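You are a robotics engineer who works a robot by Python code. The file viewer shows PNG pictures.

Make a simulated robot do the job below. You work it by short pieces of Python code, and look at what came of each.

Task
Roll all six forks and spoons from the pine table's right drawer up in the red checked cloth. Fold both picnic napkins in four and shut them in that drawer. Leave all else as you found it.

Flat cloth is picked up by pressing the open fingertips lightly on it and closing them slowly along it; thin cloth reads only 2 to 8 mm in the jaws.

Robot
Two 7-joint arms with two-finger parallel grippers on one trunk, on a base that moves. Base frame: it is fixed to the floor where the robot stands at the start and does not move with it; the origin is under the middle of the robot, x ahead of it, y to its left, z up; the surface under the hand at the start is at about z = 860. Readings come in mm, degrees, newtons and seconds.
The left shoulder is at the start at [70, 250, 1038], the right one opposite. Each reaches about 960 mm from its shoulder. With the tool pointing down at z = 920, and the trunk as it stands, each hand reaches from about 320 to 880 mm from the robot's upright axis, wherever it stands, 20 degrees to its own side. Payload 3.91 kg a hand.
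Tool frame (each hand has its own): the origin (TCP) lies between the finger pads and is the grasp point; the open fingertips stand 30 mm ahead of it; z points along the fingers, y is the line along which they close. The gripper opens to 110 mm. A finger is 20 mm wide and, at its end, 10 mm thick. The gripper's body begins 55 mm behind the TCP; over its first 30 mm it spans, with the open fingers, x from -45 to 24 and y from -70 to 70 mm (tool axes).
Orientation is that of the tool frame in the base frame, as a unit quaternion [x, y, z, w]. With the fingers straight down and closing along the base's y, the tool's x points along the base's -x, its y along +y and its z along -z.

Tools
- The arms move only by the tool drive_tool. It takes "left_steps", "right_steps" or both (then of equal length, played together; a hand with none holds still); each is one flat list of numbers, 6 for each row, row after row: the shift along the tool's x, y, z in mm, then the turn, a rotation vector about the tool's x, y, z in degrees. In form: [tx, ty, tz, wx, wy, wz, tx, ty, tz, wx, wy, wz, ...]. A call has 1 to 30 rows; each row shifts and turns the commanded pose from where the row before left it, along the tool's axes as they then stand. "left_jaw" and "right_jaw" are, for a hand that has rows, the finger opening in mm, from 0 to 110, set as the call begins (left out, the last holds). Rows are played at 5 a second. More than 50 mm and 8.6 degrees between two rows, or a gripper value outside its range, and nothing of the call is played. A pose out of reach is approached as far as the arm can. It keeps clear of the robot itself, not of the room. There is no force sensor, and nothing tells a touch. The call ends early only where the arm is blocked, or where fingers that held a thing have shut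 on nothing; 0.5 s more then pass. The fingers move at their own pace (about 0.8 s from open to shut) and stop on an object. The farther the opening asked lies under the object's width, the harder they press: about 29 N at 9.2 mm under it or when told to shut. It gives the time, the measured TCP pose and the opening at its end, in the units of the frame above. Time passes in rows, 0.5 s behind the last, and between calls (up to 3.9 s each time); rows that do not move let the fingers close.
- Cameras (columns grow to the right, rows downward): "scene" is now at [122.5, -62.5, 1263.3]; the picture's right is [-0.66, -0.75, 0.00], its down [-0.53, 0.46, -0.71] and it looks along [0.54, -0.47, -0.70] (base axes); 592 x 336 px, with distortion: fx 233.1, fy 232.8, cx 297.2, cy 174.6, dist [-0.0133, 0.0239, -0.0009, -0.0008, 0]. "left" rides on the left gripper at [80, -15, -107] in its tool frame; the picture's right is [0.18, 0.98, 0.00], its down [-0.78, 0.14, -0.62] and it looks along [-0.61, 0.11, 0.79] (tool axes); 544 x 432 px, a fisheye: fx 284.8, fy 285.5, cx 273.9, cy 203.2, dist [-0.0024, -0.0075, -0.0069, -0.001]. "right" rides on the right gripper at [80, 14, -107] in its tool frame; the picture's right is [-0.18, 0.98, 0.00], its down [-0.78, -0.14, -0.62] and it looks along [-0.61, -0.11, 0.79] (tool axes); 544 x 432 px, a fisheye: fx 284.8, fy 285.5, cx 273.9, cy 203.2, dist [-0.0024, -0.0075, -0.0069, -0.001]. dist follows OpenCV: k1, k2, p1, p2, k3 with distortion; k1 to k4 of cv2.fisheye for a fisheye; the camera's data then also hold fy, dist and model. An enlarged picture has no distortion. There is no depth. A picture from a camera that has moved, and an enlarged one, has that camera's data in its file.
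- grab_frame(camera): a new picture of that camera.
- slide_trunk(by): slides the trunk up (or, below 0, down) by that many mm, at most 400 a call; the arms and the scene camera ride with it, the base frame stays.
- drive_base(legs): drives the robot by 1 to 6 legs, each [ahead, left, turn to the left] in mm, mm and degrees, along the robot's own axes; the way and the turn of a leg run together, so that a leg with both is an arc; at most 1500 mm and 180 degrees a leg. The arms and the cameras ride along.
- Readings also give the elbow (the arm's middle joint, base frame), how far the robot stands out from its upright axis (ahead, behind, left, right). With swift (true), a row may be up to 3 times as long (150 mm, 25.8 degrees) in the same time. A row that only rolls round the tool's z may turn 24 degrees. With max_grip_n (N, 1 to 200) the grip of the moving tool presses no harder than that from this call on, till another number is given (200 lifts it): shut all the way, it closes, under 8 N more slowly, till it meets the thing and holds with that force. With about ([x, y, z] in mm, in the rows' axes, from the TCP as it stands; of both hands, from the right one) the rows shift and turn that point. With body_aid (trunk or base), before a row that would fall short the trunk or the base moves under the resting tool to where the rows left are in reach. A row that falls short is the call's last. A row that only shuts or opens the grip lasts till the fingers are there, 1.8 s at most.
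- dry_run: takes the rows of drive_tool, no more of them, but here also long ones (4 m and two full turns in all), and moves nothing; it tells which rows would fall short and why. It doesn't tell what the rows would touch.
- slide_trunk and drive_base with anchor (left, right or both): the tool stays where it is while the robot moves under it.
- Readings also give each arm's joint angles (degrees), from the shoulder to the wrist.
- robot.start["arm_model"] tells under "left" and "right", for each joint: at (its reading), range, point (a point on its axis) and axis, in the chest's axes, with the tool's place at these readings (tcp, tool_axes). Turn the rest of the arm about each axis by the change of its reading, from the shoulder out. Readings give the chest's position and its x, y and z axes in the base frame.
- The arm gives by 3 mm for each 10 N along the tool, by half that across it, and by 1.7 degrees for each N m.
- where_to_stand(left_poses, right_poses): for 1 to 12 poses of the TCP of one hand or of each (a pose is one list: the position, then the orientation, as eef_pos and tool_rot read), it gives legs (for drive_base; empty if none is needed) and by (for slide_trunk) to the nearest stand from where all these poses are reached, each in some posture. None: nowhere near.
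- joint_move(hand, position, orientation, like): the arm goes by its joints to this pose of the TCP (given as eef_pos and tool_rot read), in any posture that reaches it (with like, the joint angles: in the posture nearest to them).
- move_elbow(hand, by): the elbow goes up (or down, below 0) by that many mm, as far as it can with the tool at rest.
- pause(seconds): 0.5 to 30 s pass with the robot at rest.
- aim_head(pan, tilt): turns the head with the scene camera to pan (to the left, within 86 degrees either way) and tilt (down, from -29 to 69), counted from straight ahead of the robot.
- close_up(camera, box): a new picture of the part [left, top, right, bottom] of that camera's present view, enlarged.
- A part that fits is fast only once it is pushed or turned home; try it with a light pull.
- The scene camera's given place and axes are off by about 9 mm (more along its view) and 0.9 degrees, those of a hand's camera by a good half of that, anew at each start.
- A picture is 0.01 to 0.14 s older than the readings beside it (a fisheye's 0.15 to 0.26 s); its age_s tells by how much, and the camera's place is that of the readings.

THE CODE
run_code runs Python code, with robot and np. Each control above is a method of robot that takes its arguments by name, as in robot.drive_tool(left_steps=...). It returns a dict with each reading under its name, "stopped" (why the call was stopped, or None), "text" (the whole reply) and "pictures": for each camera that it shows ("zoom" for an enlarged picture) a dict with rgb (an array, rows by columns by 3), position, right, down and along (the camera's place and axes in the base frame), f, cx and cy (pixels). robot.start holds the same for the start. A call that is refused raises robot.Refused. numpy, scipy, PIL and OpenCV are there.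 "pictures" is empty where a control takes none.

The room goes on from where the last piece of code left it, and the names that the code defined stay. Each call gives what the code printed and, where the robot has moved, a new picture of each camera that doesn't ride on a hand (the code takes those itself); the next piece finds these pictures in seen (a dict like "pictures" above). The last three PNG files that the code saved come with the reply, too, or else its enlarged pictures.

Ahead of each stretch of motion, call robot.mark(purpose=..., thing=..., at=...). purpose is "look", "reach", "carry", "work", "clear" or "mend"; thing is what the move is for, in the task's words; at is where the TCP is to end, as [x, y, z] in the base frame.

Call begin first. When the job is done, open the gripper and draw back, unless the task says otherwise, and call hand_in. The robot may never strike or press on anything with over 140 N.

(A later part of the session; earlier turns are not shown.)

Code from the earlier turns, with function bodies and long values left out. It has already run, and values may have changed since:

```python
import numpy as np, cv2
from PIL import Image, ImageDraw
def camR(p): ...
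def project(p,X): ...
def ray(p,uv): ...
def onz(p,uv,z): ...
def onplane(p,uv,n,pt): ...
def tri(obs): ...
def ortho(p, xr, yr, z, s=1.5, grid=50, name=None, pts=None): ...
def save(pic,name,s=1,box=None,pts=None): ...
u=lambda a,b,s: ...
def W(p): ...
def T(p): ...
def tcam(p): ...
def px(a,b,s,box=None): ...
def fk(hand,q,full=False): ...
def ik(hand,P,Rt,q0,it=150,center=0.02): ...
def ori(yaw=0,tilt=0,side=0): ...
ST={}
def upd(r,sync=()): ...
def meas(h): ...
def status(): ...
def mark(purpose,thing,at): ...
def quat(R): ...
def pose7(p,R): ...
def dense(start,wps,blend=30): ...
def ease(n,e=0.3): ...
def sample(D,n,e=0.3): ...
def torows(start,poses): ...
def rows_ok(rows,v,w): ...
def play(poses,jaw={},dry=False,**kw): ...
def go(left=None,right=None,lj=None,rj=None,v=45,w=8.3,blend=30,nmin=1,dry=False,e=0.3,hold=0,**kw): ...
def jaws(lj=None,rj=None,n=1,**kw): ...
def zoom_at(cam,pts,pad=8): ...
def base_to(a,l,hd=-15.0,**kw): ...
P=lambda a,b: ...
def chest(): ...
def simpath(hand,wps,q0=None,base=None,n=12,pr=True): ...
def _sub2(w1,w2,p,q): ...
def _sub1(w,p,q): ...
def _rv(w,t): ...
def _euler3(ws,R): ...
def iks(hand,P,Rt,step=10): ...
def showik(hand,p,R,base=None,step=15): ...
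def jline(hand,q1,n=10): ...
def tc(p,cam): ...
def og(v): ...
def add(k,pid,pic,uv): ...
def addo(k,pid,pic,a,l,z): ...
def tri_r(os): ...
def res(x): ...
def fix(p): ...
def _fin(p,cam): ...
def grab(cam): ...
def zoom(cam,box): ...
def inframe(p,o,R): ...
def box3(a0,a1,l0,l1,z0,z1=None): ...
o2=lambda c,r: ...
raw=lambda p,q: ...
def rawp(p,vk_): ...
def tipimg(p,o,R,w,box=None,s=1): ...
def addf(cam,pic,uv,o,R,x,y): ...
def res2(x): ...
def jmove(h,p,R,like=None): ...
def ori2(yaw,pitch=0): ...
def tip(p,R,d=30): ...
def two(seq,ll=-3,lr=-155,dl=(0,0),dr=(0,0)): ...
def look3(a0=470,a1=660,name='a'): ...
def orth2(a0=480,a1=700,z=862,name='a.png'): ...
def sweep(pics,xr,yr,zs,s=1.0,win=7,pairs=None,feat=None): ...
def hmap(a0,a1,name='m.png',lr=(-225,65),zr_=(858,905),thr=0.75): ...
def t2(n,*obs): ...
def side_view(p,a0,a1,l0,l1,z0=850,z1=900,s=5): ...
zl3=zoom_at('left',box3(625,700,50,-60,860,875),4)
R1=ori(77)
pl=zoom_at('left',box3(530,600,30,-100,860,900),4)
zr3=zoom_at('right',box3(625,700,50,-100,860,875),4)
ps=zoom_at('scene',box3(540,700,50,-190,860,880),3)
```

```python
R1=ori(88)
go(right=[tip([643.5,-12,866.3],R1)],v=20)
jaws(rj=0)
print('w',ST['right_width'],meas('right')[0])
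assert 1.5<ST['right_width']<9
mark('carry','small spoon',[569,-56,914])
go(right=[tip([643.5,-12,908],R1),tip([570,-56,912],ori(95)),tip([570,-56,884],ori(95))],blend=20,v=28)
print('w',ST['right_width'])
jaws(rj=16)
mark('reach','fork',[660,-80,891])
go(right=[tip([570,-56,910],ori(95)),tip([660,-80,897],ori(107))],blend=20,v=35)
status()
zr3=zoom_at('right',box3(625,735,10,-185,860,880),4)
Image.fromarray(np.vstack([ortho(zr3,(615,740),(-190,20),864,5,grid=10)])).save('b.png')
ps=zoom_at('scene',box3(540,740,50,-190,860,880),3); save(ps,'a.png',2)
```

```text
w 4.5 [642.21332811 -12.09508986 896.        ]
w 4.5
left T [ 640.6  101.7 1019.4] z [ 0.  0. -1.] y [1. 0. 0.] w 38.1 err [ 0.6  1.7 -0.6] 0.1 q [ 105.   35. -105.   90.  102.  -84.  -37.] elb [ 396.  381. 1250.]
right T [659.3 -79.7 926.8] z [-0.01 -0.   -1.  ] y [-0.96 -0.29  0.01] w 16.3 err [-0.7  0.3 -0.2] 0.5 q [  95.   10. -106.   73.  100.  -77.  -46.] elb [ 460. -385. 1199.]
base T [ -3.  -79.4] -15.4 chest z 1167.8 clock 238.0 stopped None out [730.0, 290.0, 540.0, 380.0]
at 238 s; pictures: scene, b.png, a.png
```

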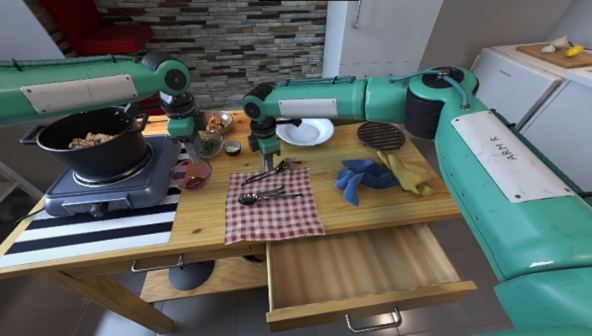

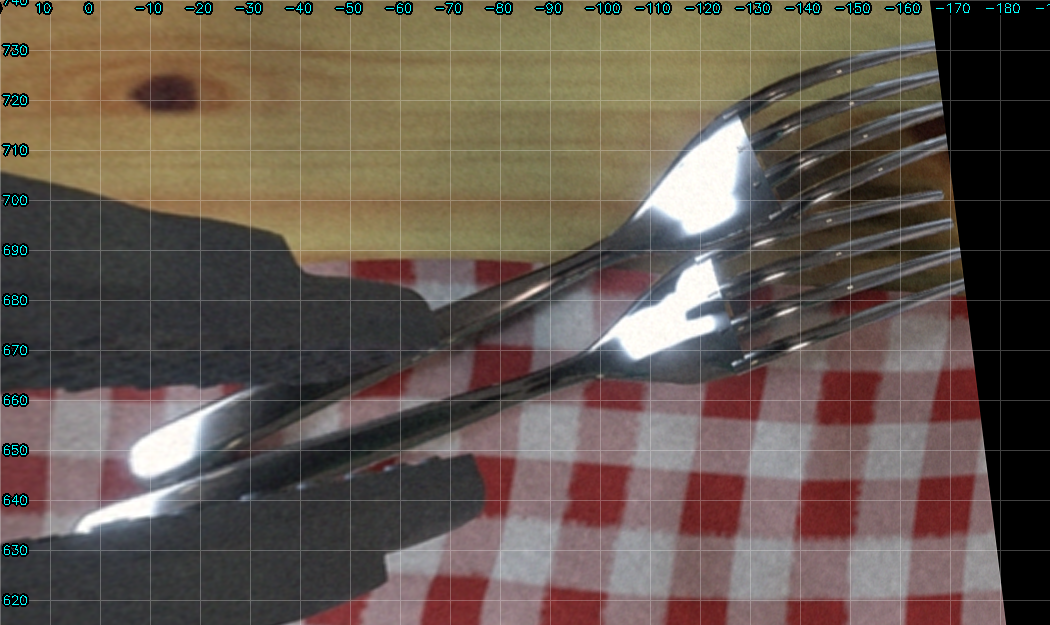

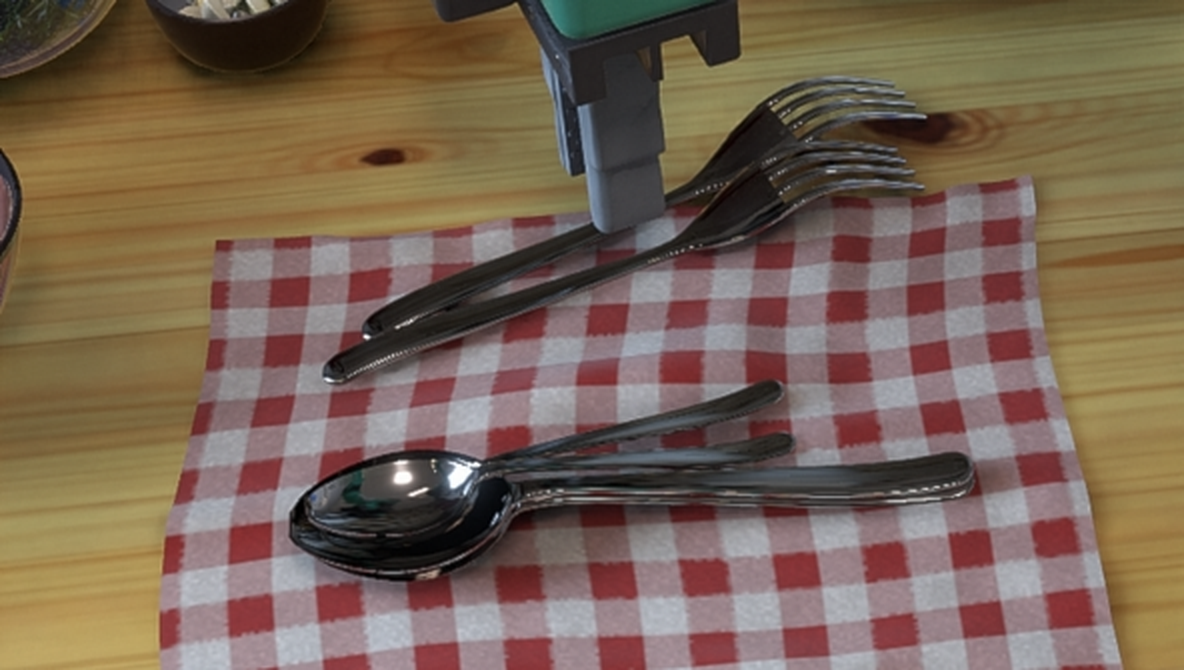

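```python
print(onz(ps,px(782,390,2),864).round(1),onz(ps,px(793,440,2),868).round(1),onz(ps,px(973,472,2),867).round(1))
for Xo,uv in (([666.5,-97,864],(683,244)),([633,4,864],(326,373))):
    X,e=tri([(zr3,project(zr3,Xo)),(ps,px(*uv,2))]); print(X.round(1),e)
R1=ori(108.4)
go(right=[tip([660,-84.5,860],R1)],v=20)
jaws(rj=0)
print('w',ST['right_width'],meas('right')[0])
assert 1.5<ST['right_width']<9
mark('carry','fork',[591,-80,906])
go(right=[tip([660,-84.5,880],R1)],v=20)
ps=zoom_at('scene',box3(540,740,50,-190,860,890),3); save(ps,'a.png',2); print(ST['right_width'])
```

```text
[ 605.7 -123.9  864. ] [ 582.9 -124.8  868. ] [ 565.1 -174.   867. ]
[666.3 -99.  867.9] [0.6, 0.6]
[632.6   8.4 860.7] [0.8, 0.8]
w 0.0 [659.53761341 -84.47760943 892.2       ]
Traceback (most recent call last):
  File "code92", line 8, in <module>
    assert 1.5<ST['right_width']<9
           ^^^^^^^^^^^^^^^^^^^^^^^
AssertionError
at 239 s; pictures: scene
```

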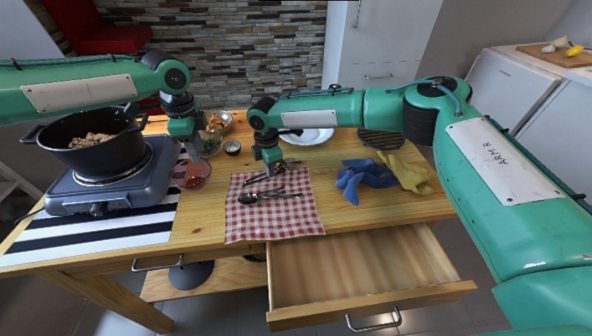

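```python
status()
ps=zoom_at('scene',box3(620,740,20,-190,860,880),3); save(ps,'a.png',2)
zr4=zoom_at('right',box3(635,715,-50,-150,860,880),4); save(zr4,'b.png',2)
pl=zoom_at('left',box3(625,715,20,-110,860,880),4); save(pl,'c.png',2)
```

```text
left T [ 640.5  101.4 1019.6] z [ 0.  0. -1.] y [1. 0. 0.] w 38.1 err [ 0.5  1.4 -0.4] 0.1 q [ 105.   35. -105.   89.  102.  -84.  -37.] elb [ 396.  381. 1249.]
right T [659.5 -84.5 892.2] z [-0.  0. -1.] y [-0.95 -0.32  0.  ] w 0.0 err [-0.5  0.   2.2] 0.3 q [  93.   11. -108.   73.   98.  -74.  -48.] elb [ 461. -386. 1182.]
base T [ -3.  -79.4] -15.4 chest z 1166.0 clock 239.4 stopped None out [730.0, 290.0, 540.0, 390.0]
at 239 s; pictures: a.png, b.png, c.png
```

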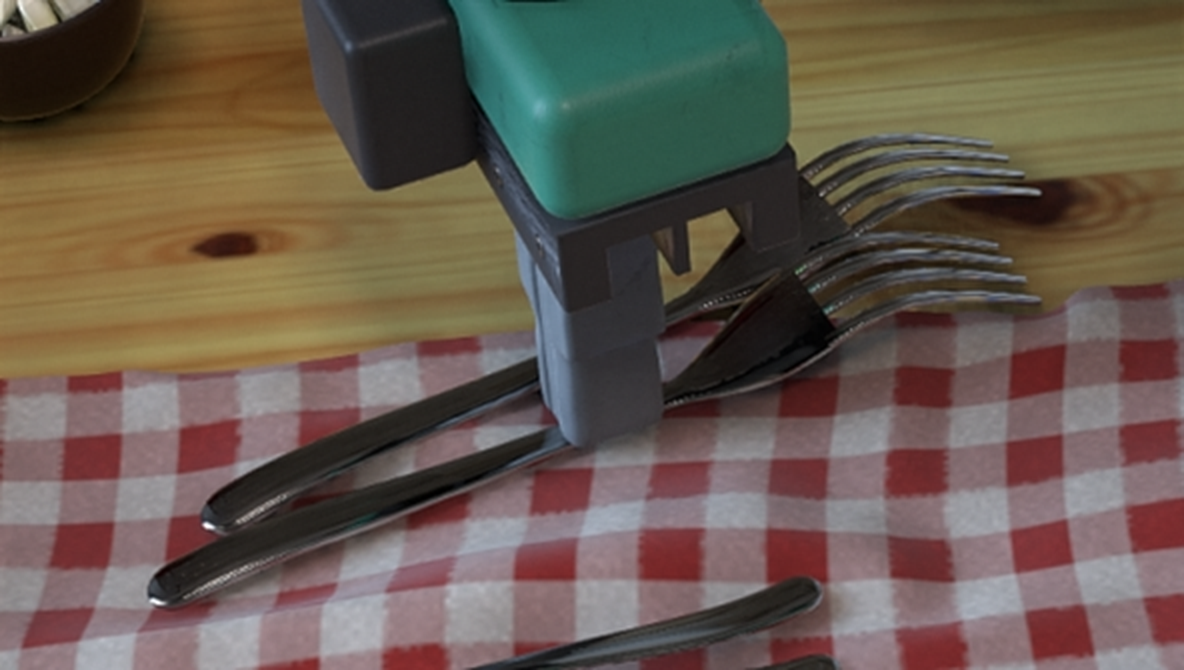

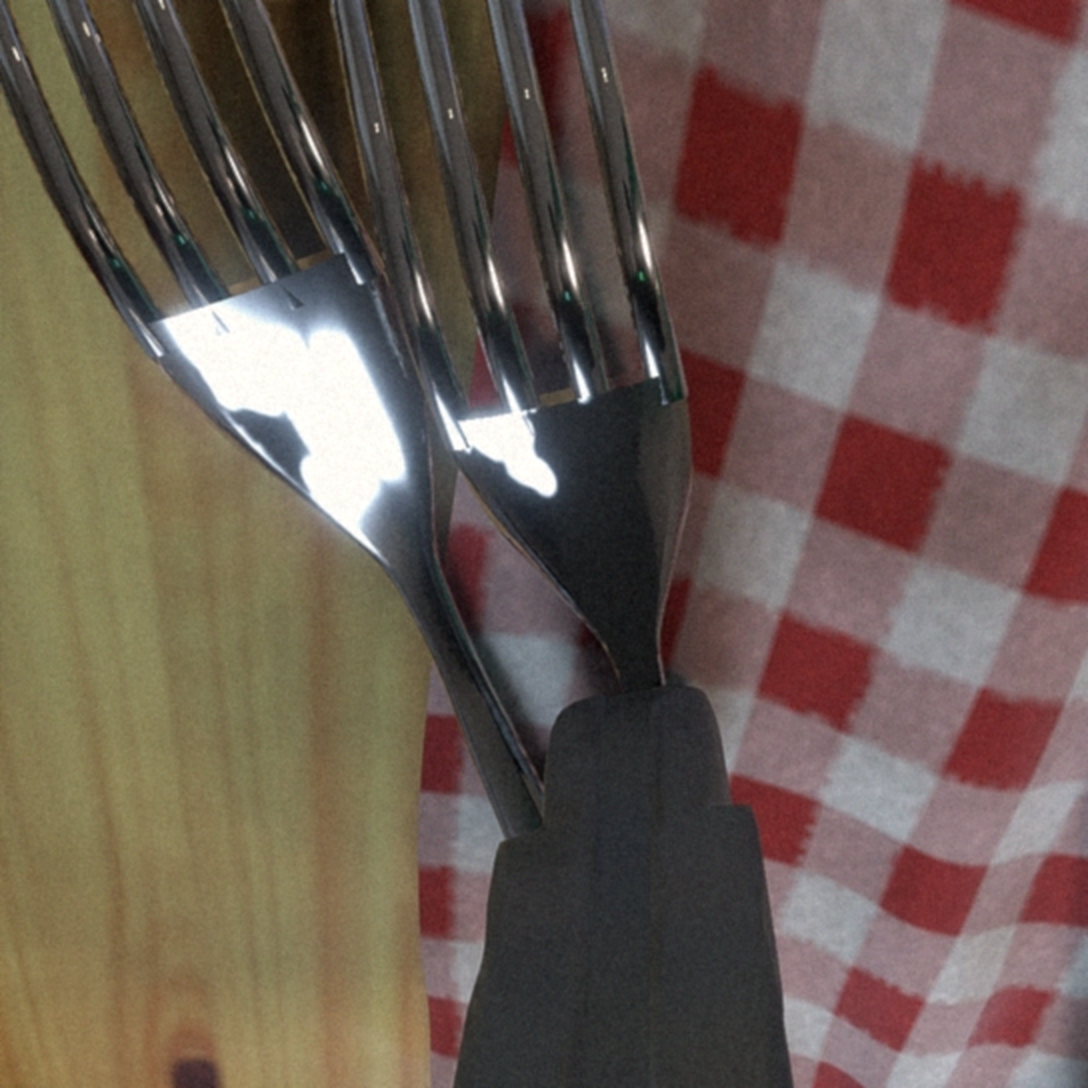

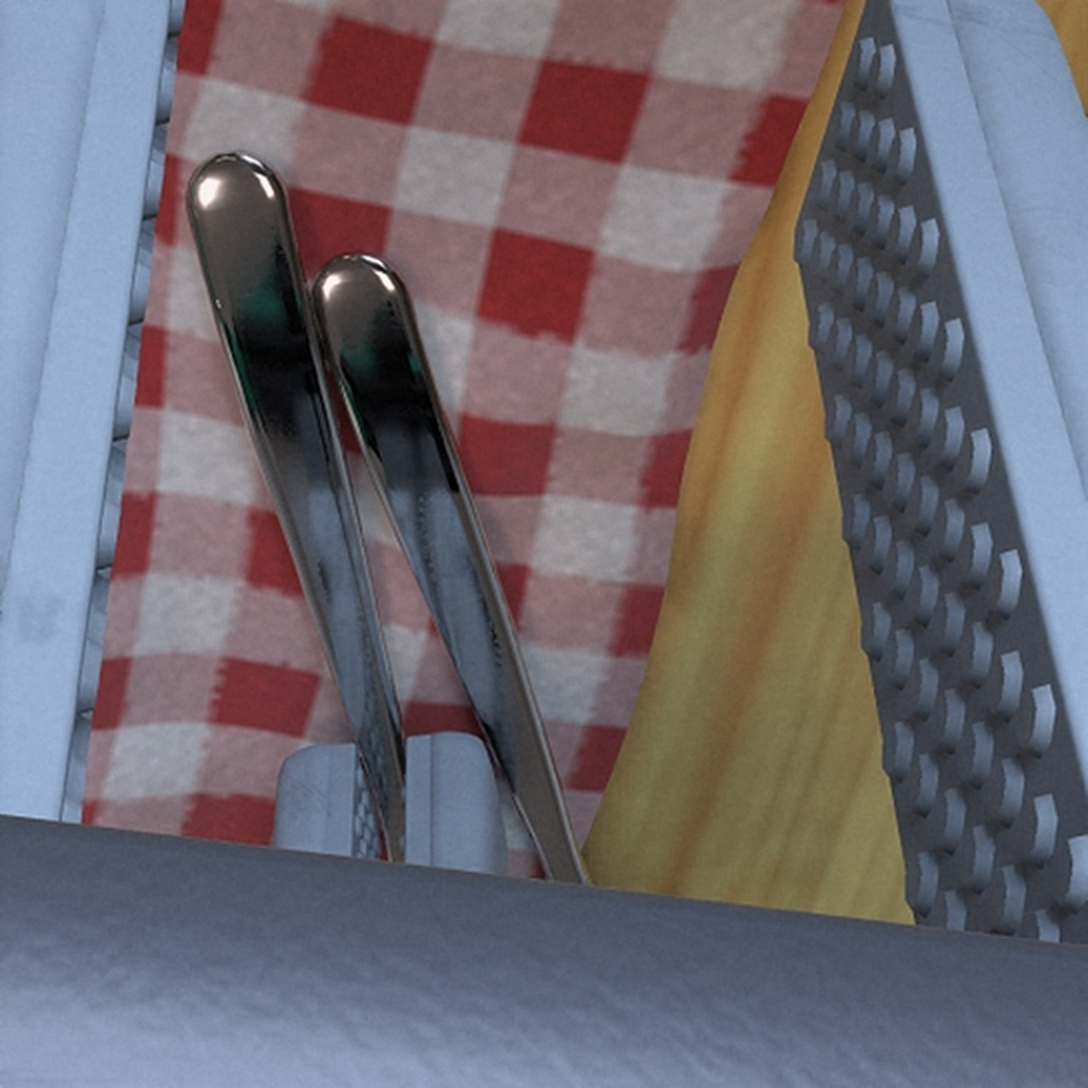

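```python
mark('mend','fork',[660,-84.5,887])
R1=ori(108.4)
go(right=[tip([659.7,-84.5,864],R1)],rj=14,v=20,hold=1)
go(right=[tip([659.7,-84.5,856.7],R1)],v=20)
print(meas('right')[0])
jaws(rj=0)
print('w',ST['right_width'],meas('right')[0])
assert 1.5<ST['right_width']<9
mark('carry','fork',[591,-80,906])
go(right=[tip([659.7,-84.5,880],R1)],v=20)
ps=zoom_at('scene',box3(540,740,50,-190,860,890),3); save(ps,'a.png',2); print(ST['right_width'])
```

```text
[658.42333119 -84.56912521 892.        ]
w 0.0 [658.71310894 -84.4914795  891.9       ]
Traceback (most recent call last):
  File "code94", line 8, in <module>
    assert 1.5<ST['right_width']<9
           ^^^^^^^^^^^^^^^^^^^^^^^
AssertionError
at 241 s; pictures: scene
```

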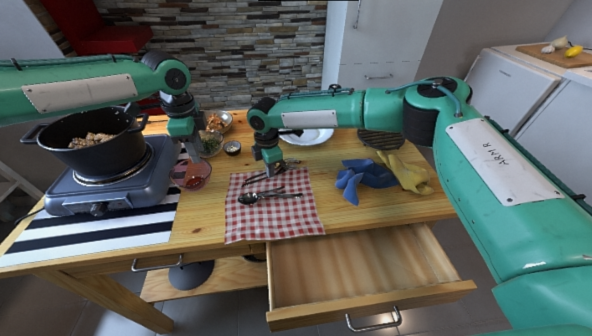

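```python
go(right=[tip([659,-85.5,867],R1)],v=20)
jaws(rj=9,n=2)
status()
zr4=zoom_at('right',box3(640,700,-60,-130,860,875),3); save(zr4,'b.png',2)
Image.fromarray(ortho(zr4,(640,705),(-135,-55),863,10,grid=5)).save('a.png')
pl=zoom_at('left',box3(640,690,-40,-100,860,870),3); save(pl,'c.png',2)
```

```text
left T [ 640.8  101.4 1019.6] z [ 0.  0. -1.] y [1. 0. 0.] w 38.1 err [ 0.8  1.4 -0.4] 0.1 q [ 105.   35. -105.   90.  102.  -84.  -37.] elb [ 396.  382. 1249.]
right T [657.7 -85.7 896.9] z [-0.01  0.   -1.  ] y [-0.95 -0.32  0.  ] w 9.9 err [-1.3 -0.2 -0.1] 0.3 q [  93.   11. -108.   73.   98.  -75.  -48.] elb [ 460. -389. 1184.]
base T [ -3.  -79.4] -15.4 chest z 1166.2 clock 242.5 stopped None out [730.0, 290.0, 540.0, 390.0]
at 243 s; pictures: scene, b.png, a.png, c.png
```

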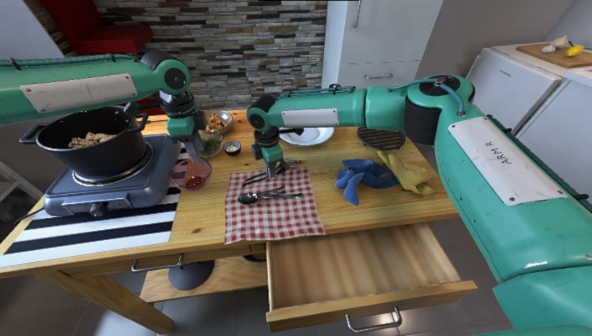

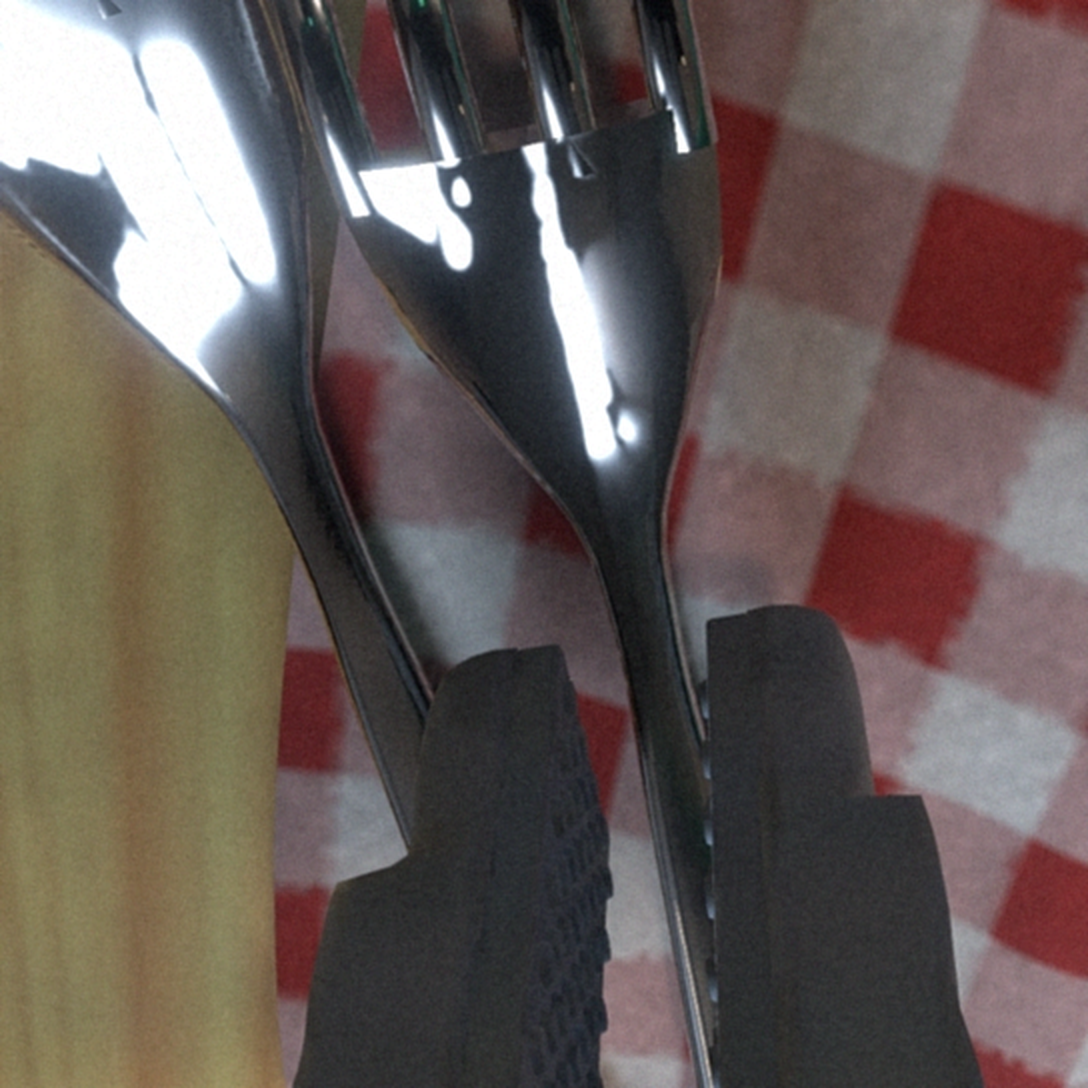

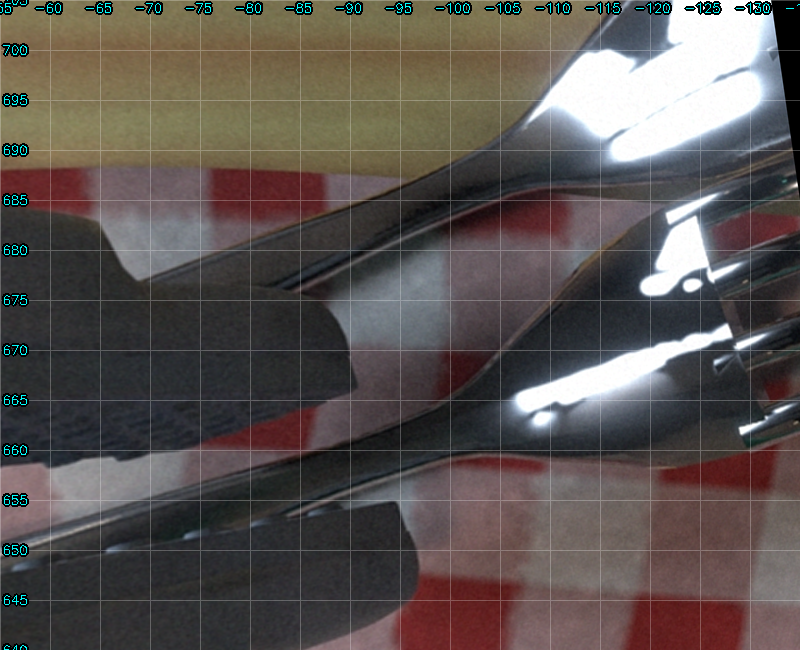

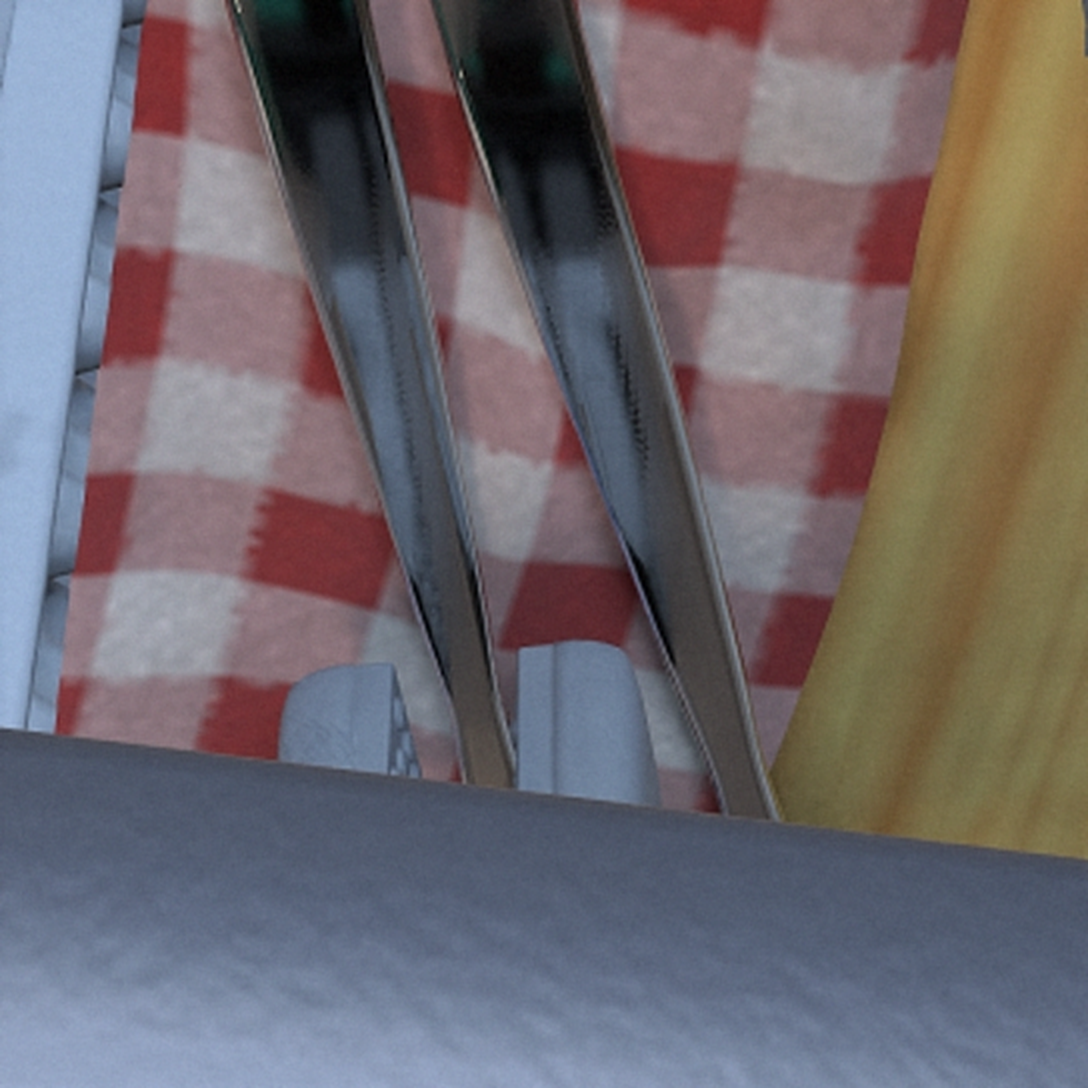

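```python
go(right=[tip([658.5,-84.5,857.5],R1)],v=20)
status()
zr4=zoom_at('right',box3(640,700,-60,-130,860,875),3); save(zr4,'b.png',1.5)
ps=zoom_at('scene',box3(640,690,-50,-130,860,880),2); save(ps,'a.png',2)
pl=zoom_at('left',box3(640,690,-40,-100,860,870),3); save(pl,'c.png',1.5)
```

```text
left T [ 640.7  101.4 1019.6] z [ 0.  0. -1.] y [1. 0. 0.] w 38.1 err [ 0.7  1.4 -0.4] 0.1 q [ 105.   35. -105.   90.  102.  -84.  -37.] elb [ 396.  380. 1249.]
right T [657.4 -84.5 888.3] z [-0.01 -0.   -1.  ] y [-0.95 -0.32  0.01] w 6.9 err [-1.1 -0.   0.8] 0.4 q [  93.   11. -108.   73.   98.  -74.  -48.] elb [ 461. -386. 1178.]
base T [ -3.  -79.4] -15.4 chest z 1166.2 clock 243.7 stopped None out [730.0, 290.0, 540.0, 390.0]
at 244 s; pictures: scene, b.png, a.png, c.png
```

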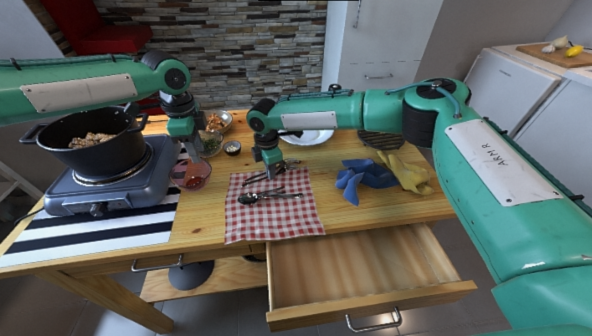

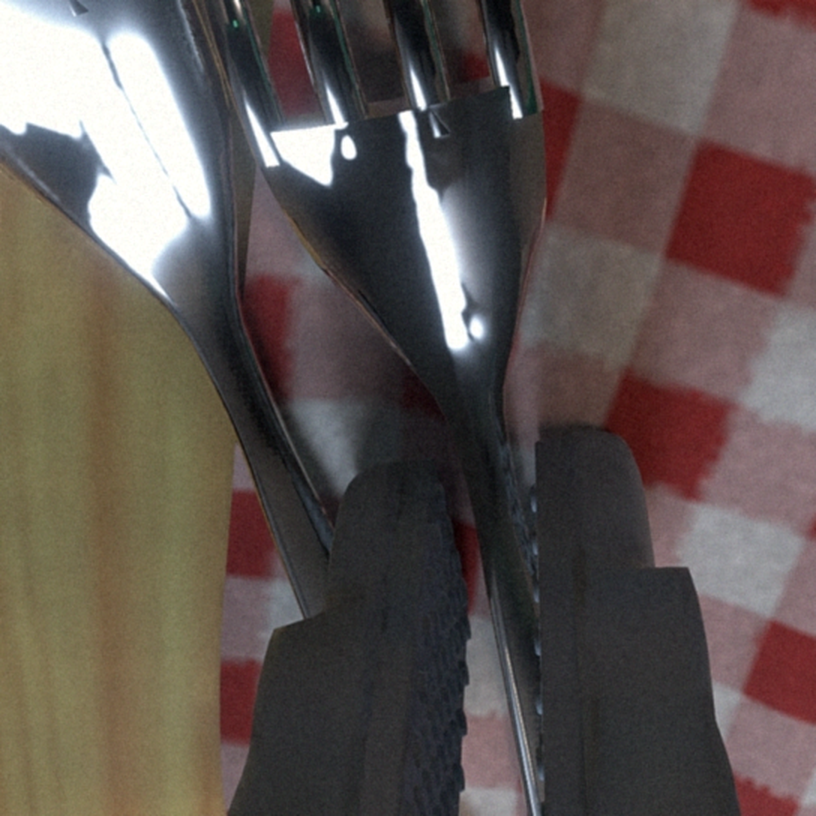

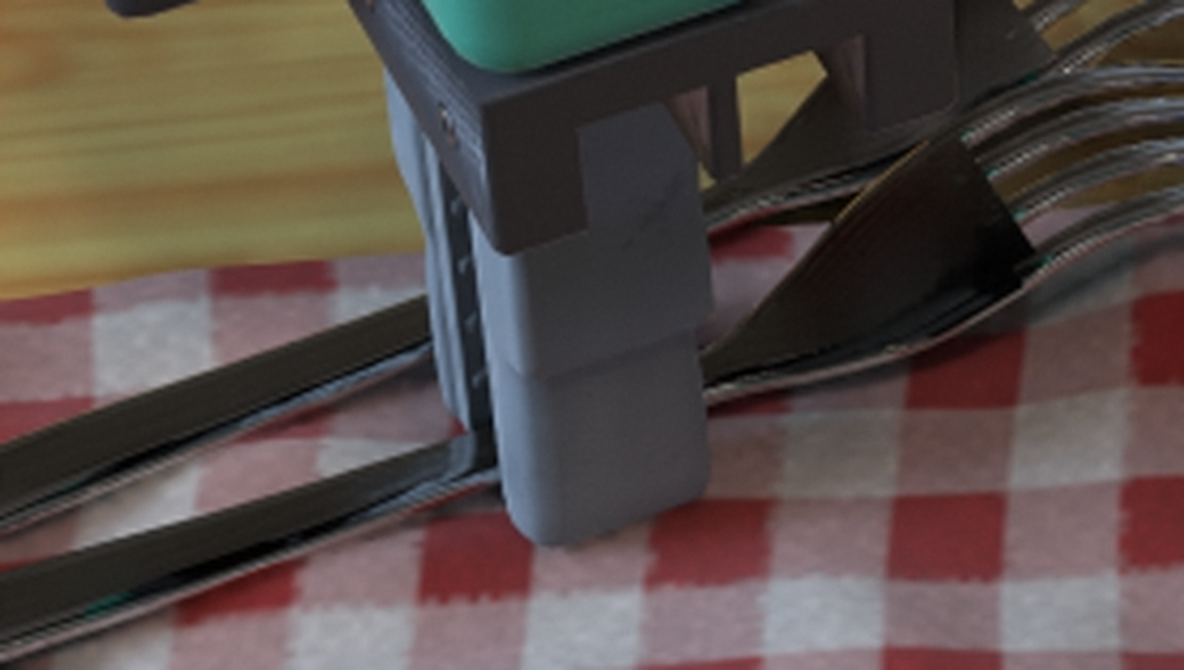

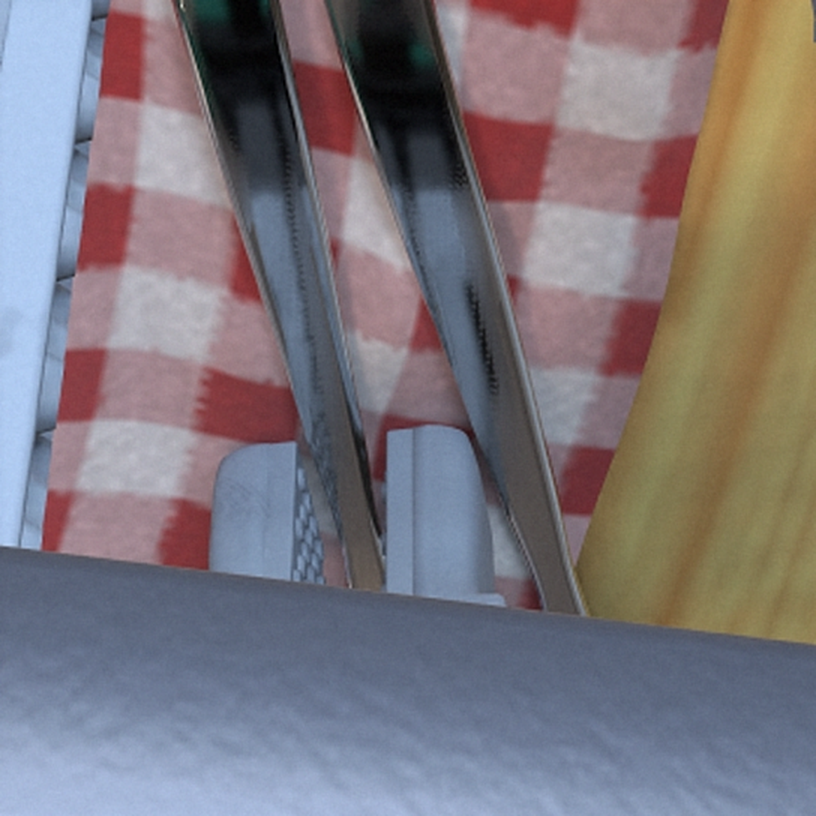

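```python
jaws(rj=0,max_grip_n=20)
print('w',ST['right_width'],meas('right')[0])
assert 0.8<ST['right_width']<9
mark('carry','fork',[591,-80,906])
go(right=[tip([658.5,-84.5,885],R1)],v=20)
ps=zoom_at('scene',box3(540,740,50,-190,860,890),3); save(ps,'a.png',2); print(ST['right_width'])
```

```text
w 6.4 [657.10892878 -84.30015257 888.3       ]
6.4
at 246 s; pictures: scene, a.png
```

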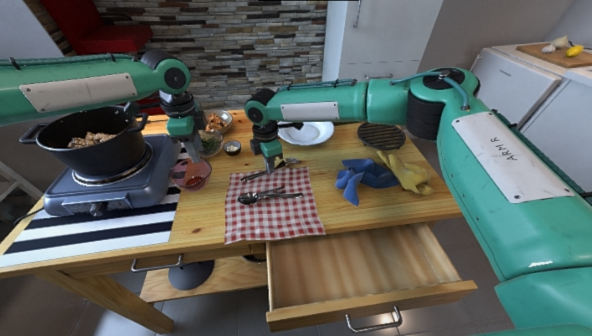

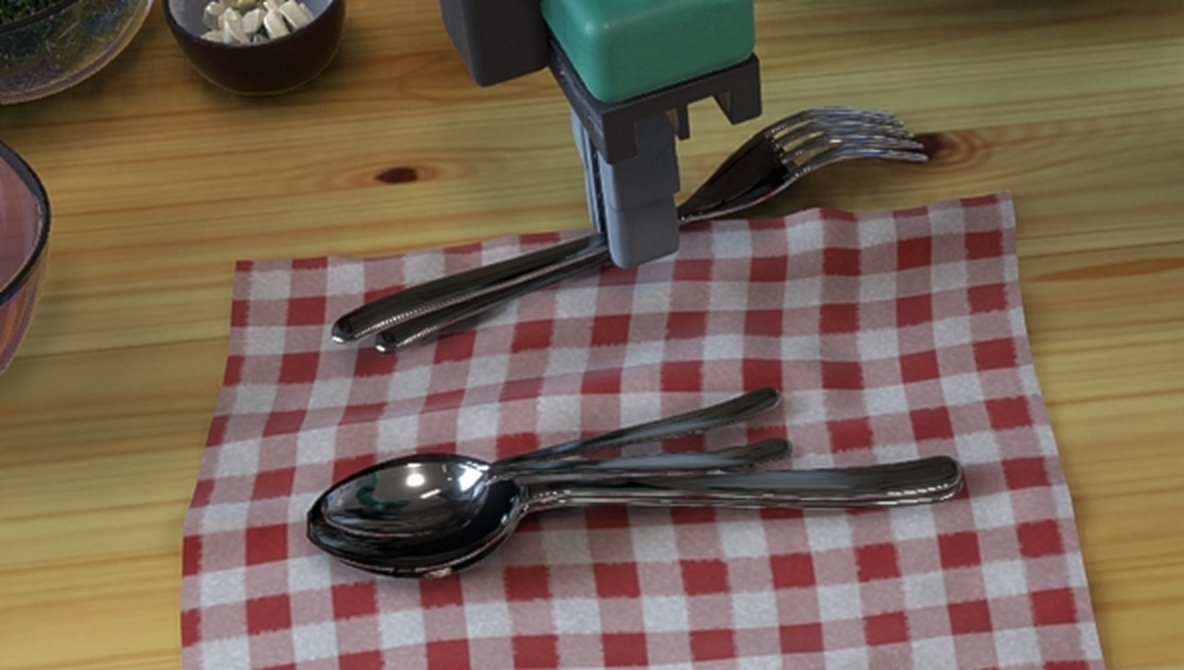

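```python
go(right=[tip([658.5,-84.5,893],R1),tip([593,-80,895],ori(87)),tip([593,-80,874],ori(87))],blend=15,v=28)
print('w',ST['right_width'],meas('right')[0])
jaws(rj=13)
mark('reach','fork',[684,-86,888])
go(right=[tip([593,-80,900],ori(87)),tip([684,-86,890],ori(113))],blend=20,v=35)
status()
zr3=zoom_at('right',box3(640,735,0,-180,860,880),4)
Image.fromarray(np.vstack([ortho(zr3,(635,740),(-190,10),862,5,grid=10)])).save('b.png')
ps=zoom_at('scene',box3(540,740,50,-190,860,880),3); save(ps,'a.png',2)
```

```text
w 6.4 [591.64490624 -80.30743999 903.2       ]
left T [ 640.8  101.5 1019.8] z [ 0.  0. -1.] y [1. 0. 0.] w 38.1 err [ 0.8  1.5 -0.2] 0.1 q [ 105.   35. -105.   90.  102.  -84.  -37.] elb [ 396.  381. 1249.]
right T [683.1 -85.8 919.6] z [-0.01 -0.   -1.  ] y [-0.92 -0.39  0.01] w 13.4 err [-0.9  0.2 -0.4] 0.4 q [  94.    9. -106.   67.  100.  -78.  -57.] elb [ 462. -376. 1189.]
base T [ -3.  -79.4] -15.4 chest z 1165.8 clock 249.3 stopped None out [750.0, 290.0, 540.0, 380.0]
at 249 s; pictures: scene, b.png, a.png
```

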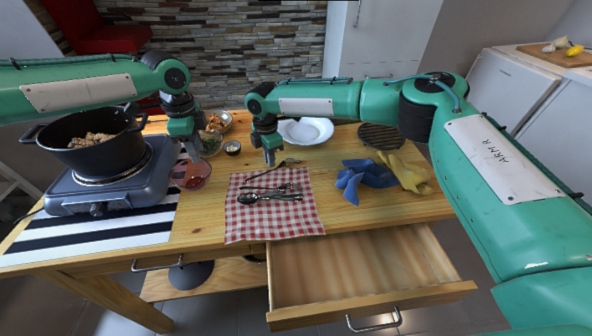

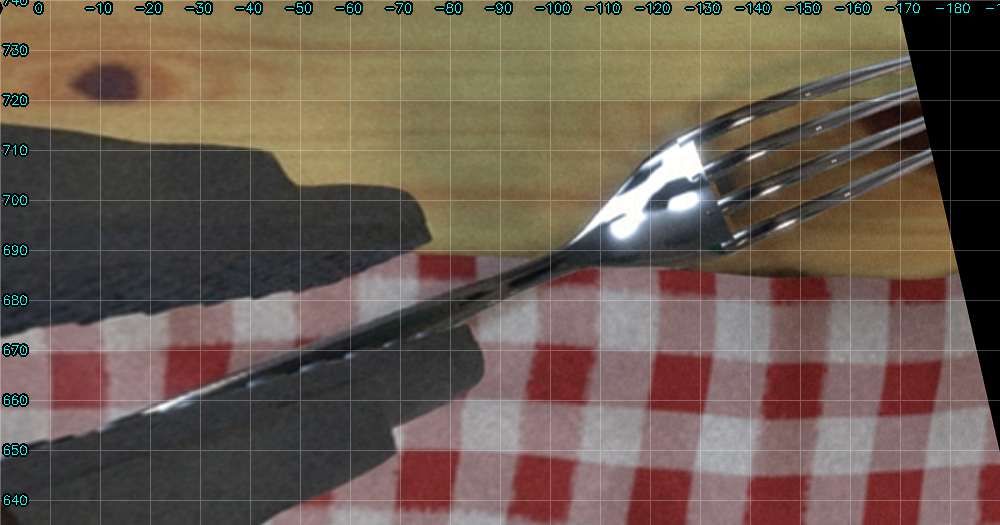

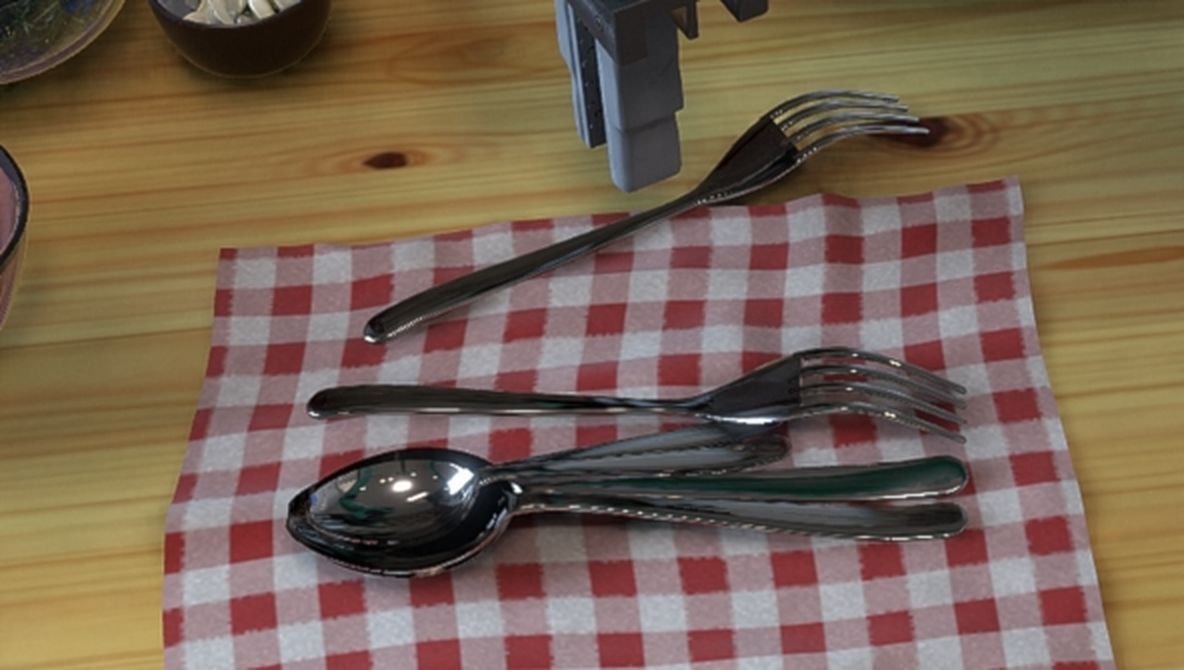

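```python
print(onz(ps,px(307,403,2),862).round(1),onz(ps,px(963,413,2),862).round(1),onz(ps,px(690,408,2),865).round(1))
R1=ori(112)
go(right=[tip([680.3,-81,858],R1)],v=20)
print(meas('right')[0])
jaws(rj=0)
print('w',ST['right_width'],meas('right')[0])
assert 0.8<ST['right_width']<9
mark('carry','fork',[599,-73,903])
go(right=[tip([680.3,-81,893],R1),tip([645,-77,895],ori(101))],v=25,blend=15)
ps2=zoom_at('scene',box3(540,740,50,-190,860,890),3); save(ps2,'a.png',2); print(ST['right_width'])
```

```text
[621.   14.9 862. ] [ 591.1 -176.9  862. ] [601.2 -97.2 865. ]
[679.14083089 -80.36374693 888.4       ]
w 7.0 [679.40472673 -80.18950864 888.4       ]
7.0
at 252 s; pictures: scene, a.png
```

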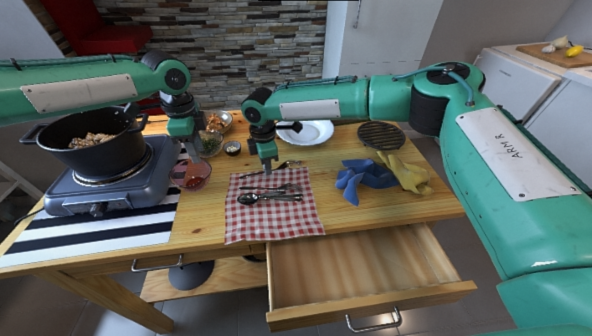

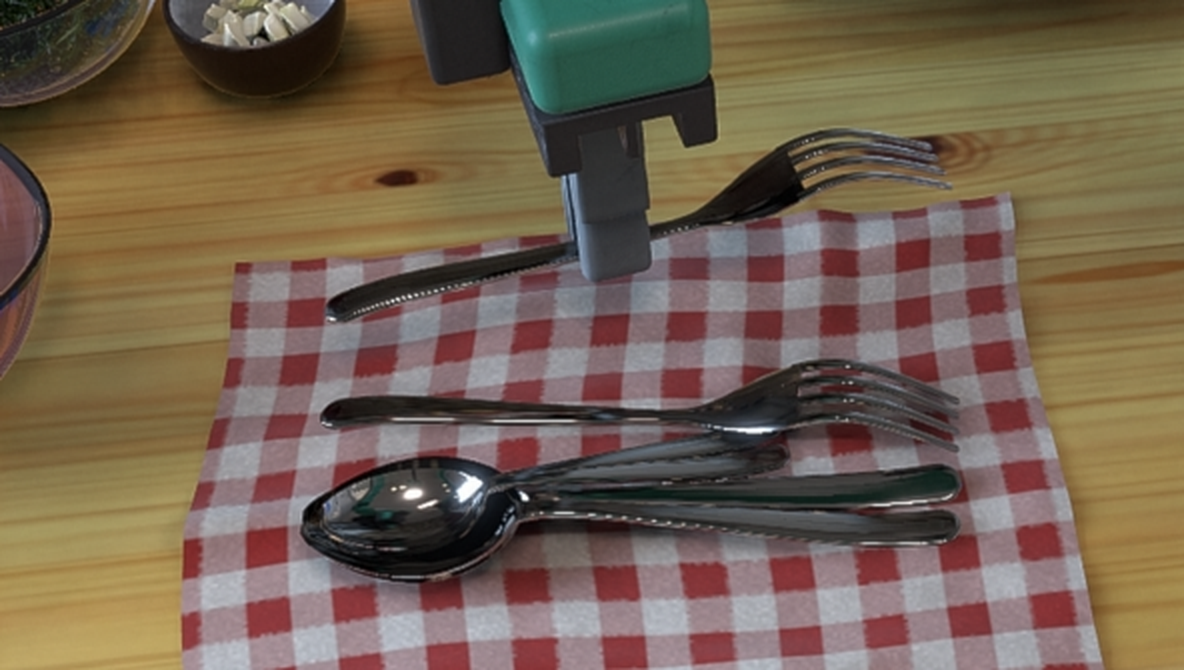

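```python
go(right=[tip([600.5,-67,895],ori(84)),tip([600.5,-67,873],ori(84))],blend=15,v=28)
print('w',ST['right_width'],meas('right')[0])
jaws(rj=12)
mark('clear','fork',[600,-67,930])
go(right=[tip([600.5,-67,897],ori(84))],v=30)
mark('reach','red checked cloth',[664,-155,920])
go(right=[tip([625,-110,908],ori(88)),tip([663,-155,895],ori(90))],left=[tip([668,-3,940],ori(-90)),tip([668,-3,898],ori(-90))],rj=38,blend=25,v=40)
status()
ps=zoom_at('scene',box3(420,710,60,-220,860,880),3); save(ps,'a.png',2)
pl=grab('left'); pr=grab('right')
Image.fromarray(np.vstack([np.hstack([ortho(pl,(520,720),(-85,65),860,3.5,grid=20),ortho(pr,(520,720),(-235,-85),860,3.5,grid=20)])])).save('b.png')
Image.fromarray(ortho(ps,(420,720),(-235,65),862,3.5,grid=20)).save('c.png')
```

```text
w 7.0 [599.27472444 -66.66794314 902.2       ]
left T [668.3  -2.3 927.9] z [-0.  0. -1.] y [ 1.  0. -0.] w 38.1 err [ 0.3  0.7 -0.1] 0.2 q [  96.   20. -107.   78.   99.  -76.  -33.] elb [ 447.  286. 1205.]
right T [ 661.3 -155.3  925. ] z [-0.01  0.   -1.  ] y [-1.    0.    0.01] w 38.1 err [-1.7 -0.3  0. ] 0.4 q [  97.   19. -109.   79.  100.  -75.  -33.] elb [ 446. -446. 1209.]
base T [ -3.  -79.3] -15.4 chest z 1168.0 clock 255.8 stopped None out [730.0, 290.0, 450.0, 450.0]
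at 256 s; pictures: scene, a.png, b.png, c.png
```

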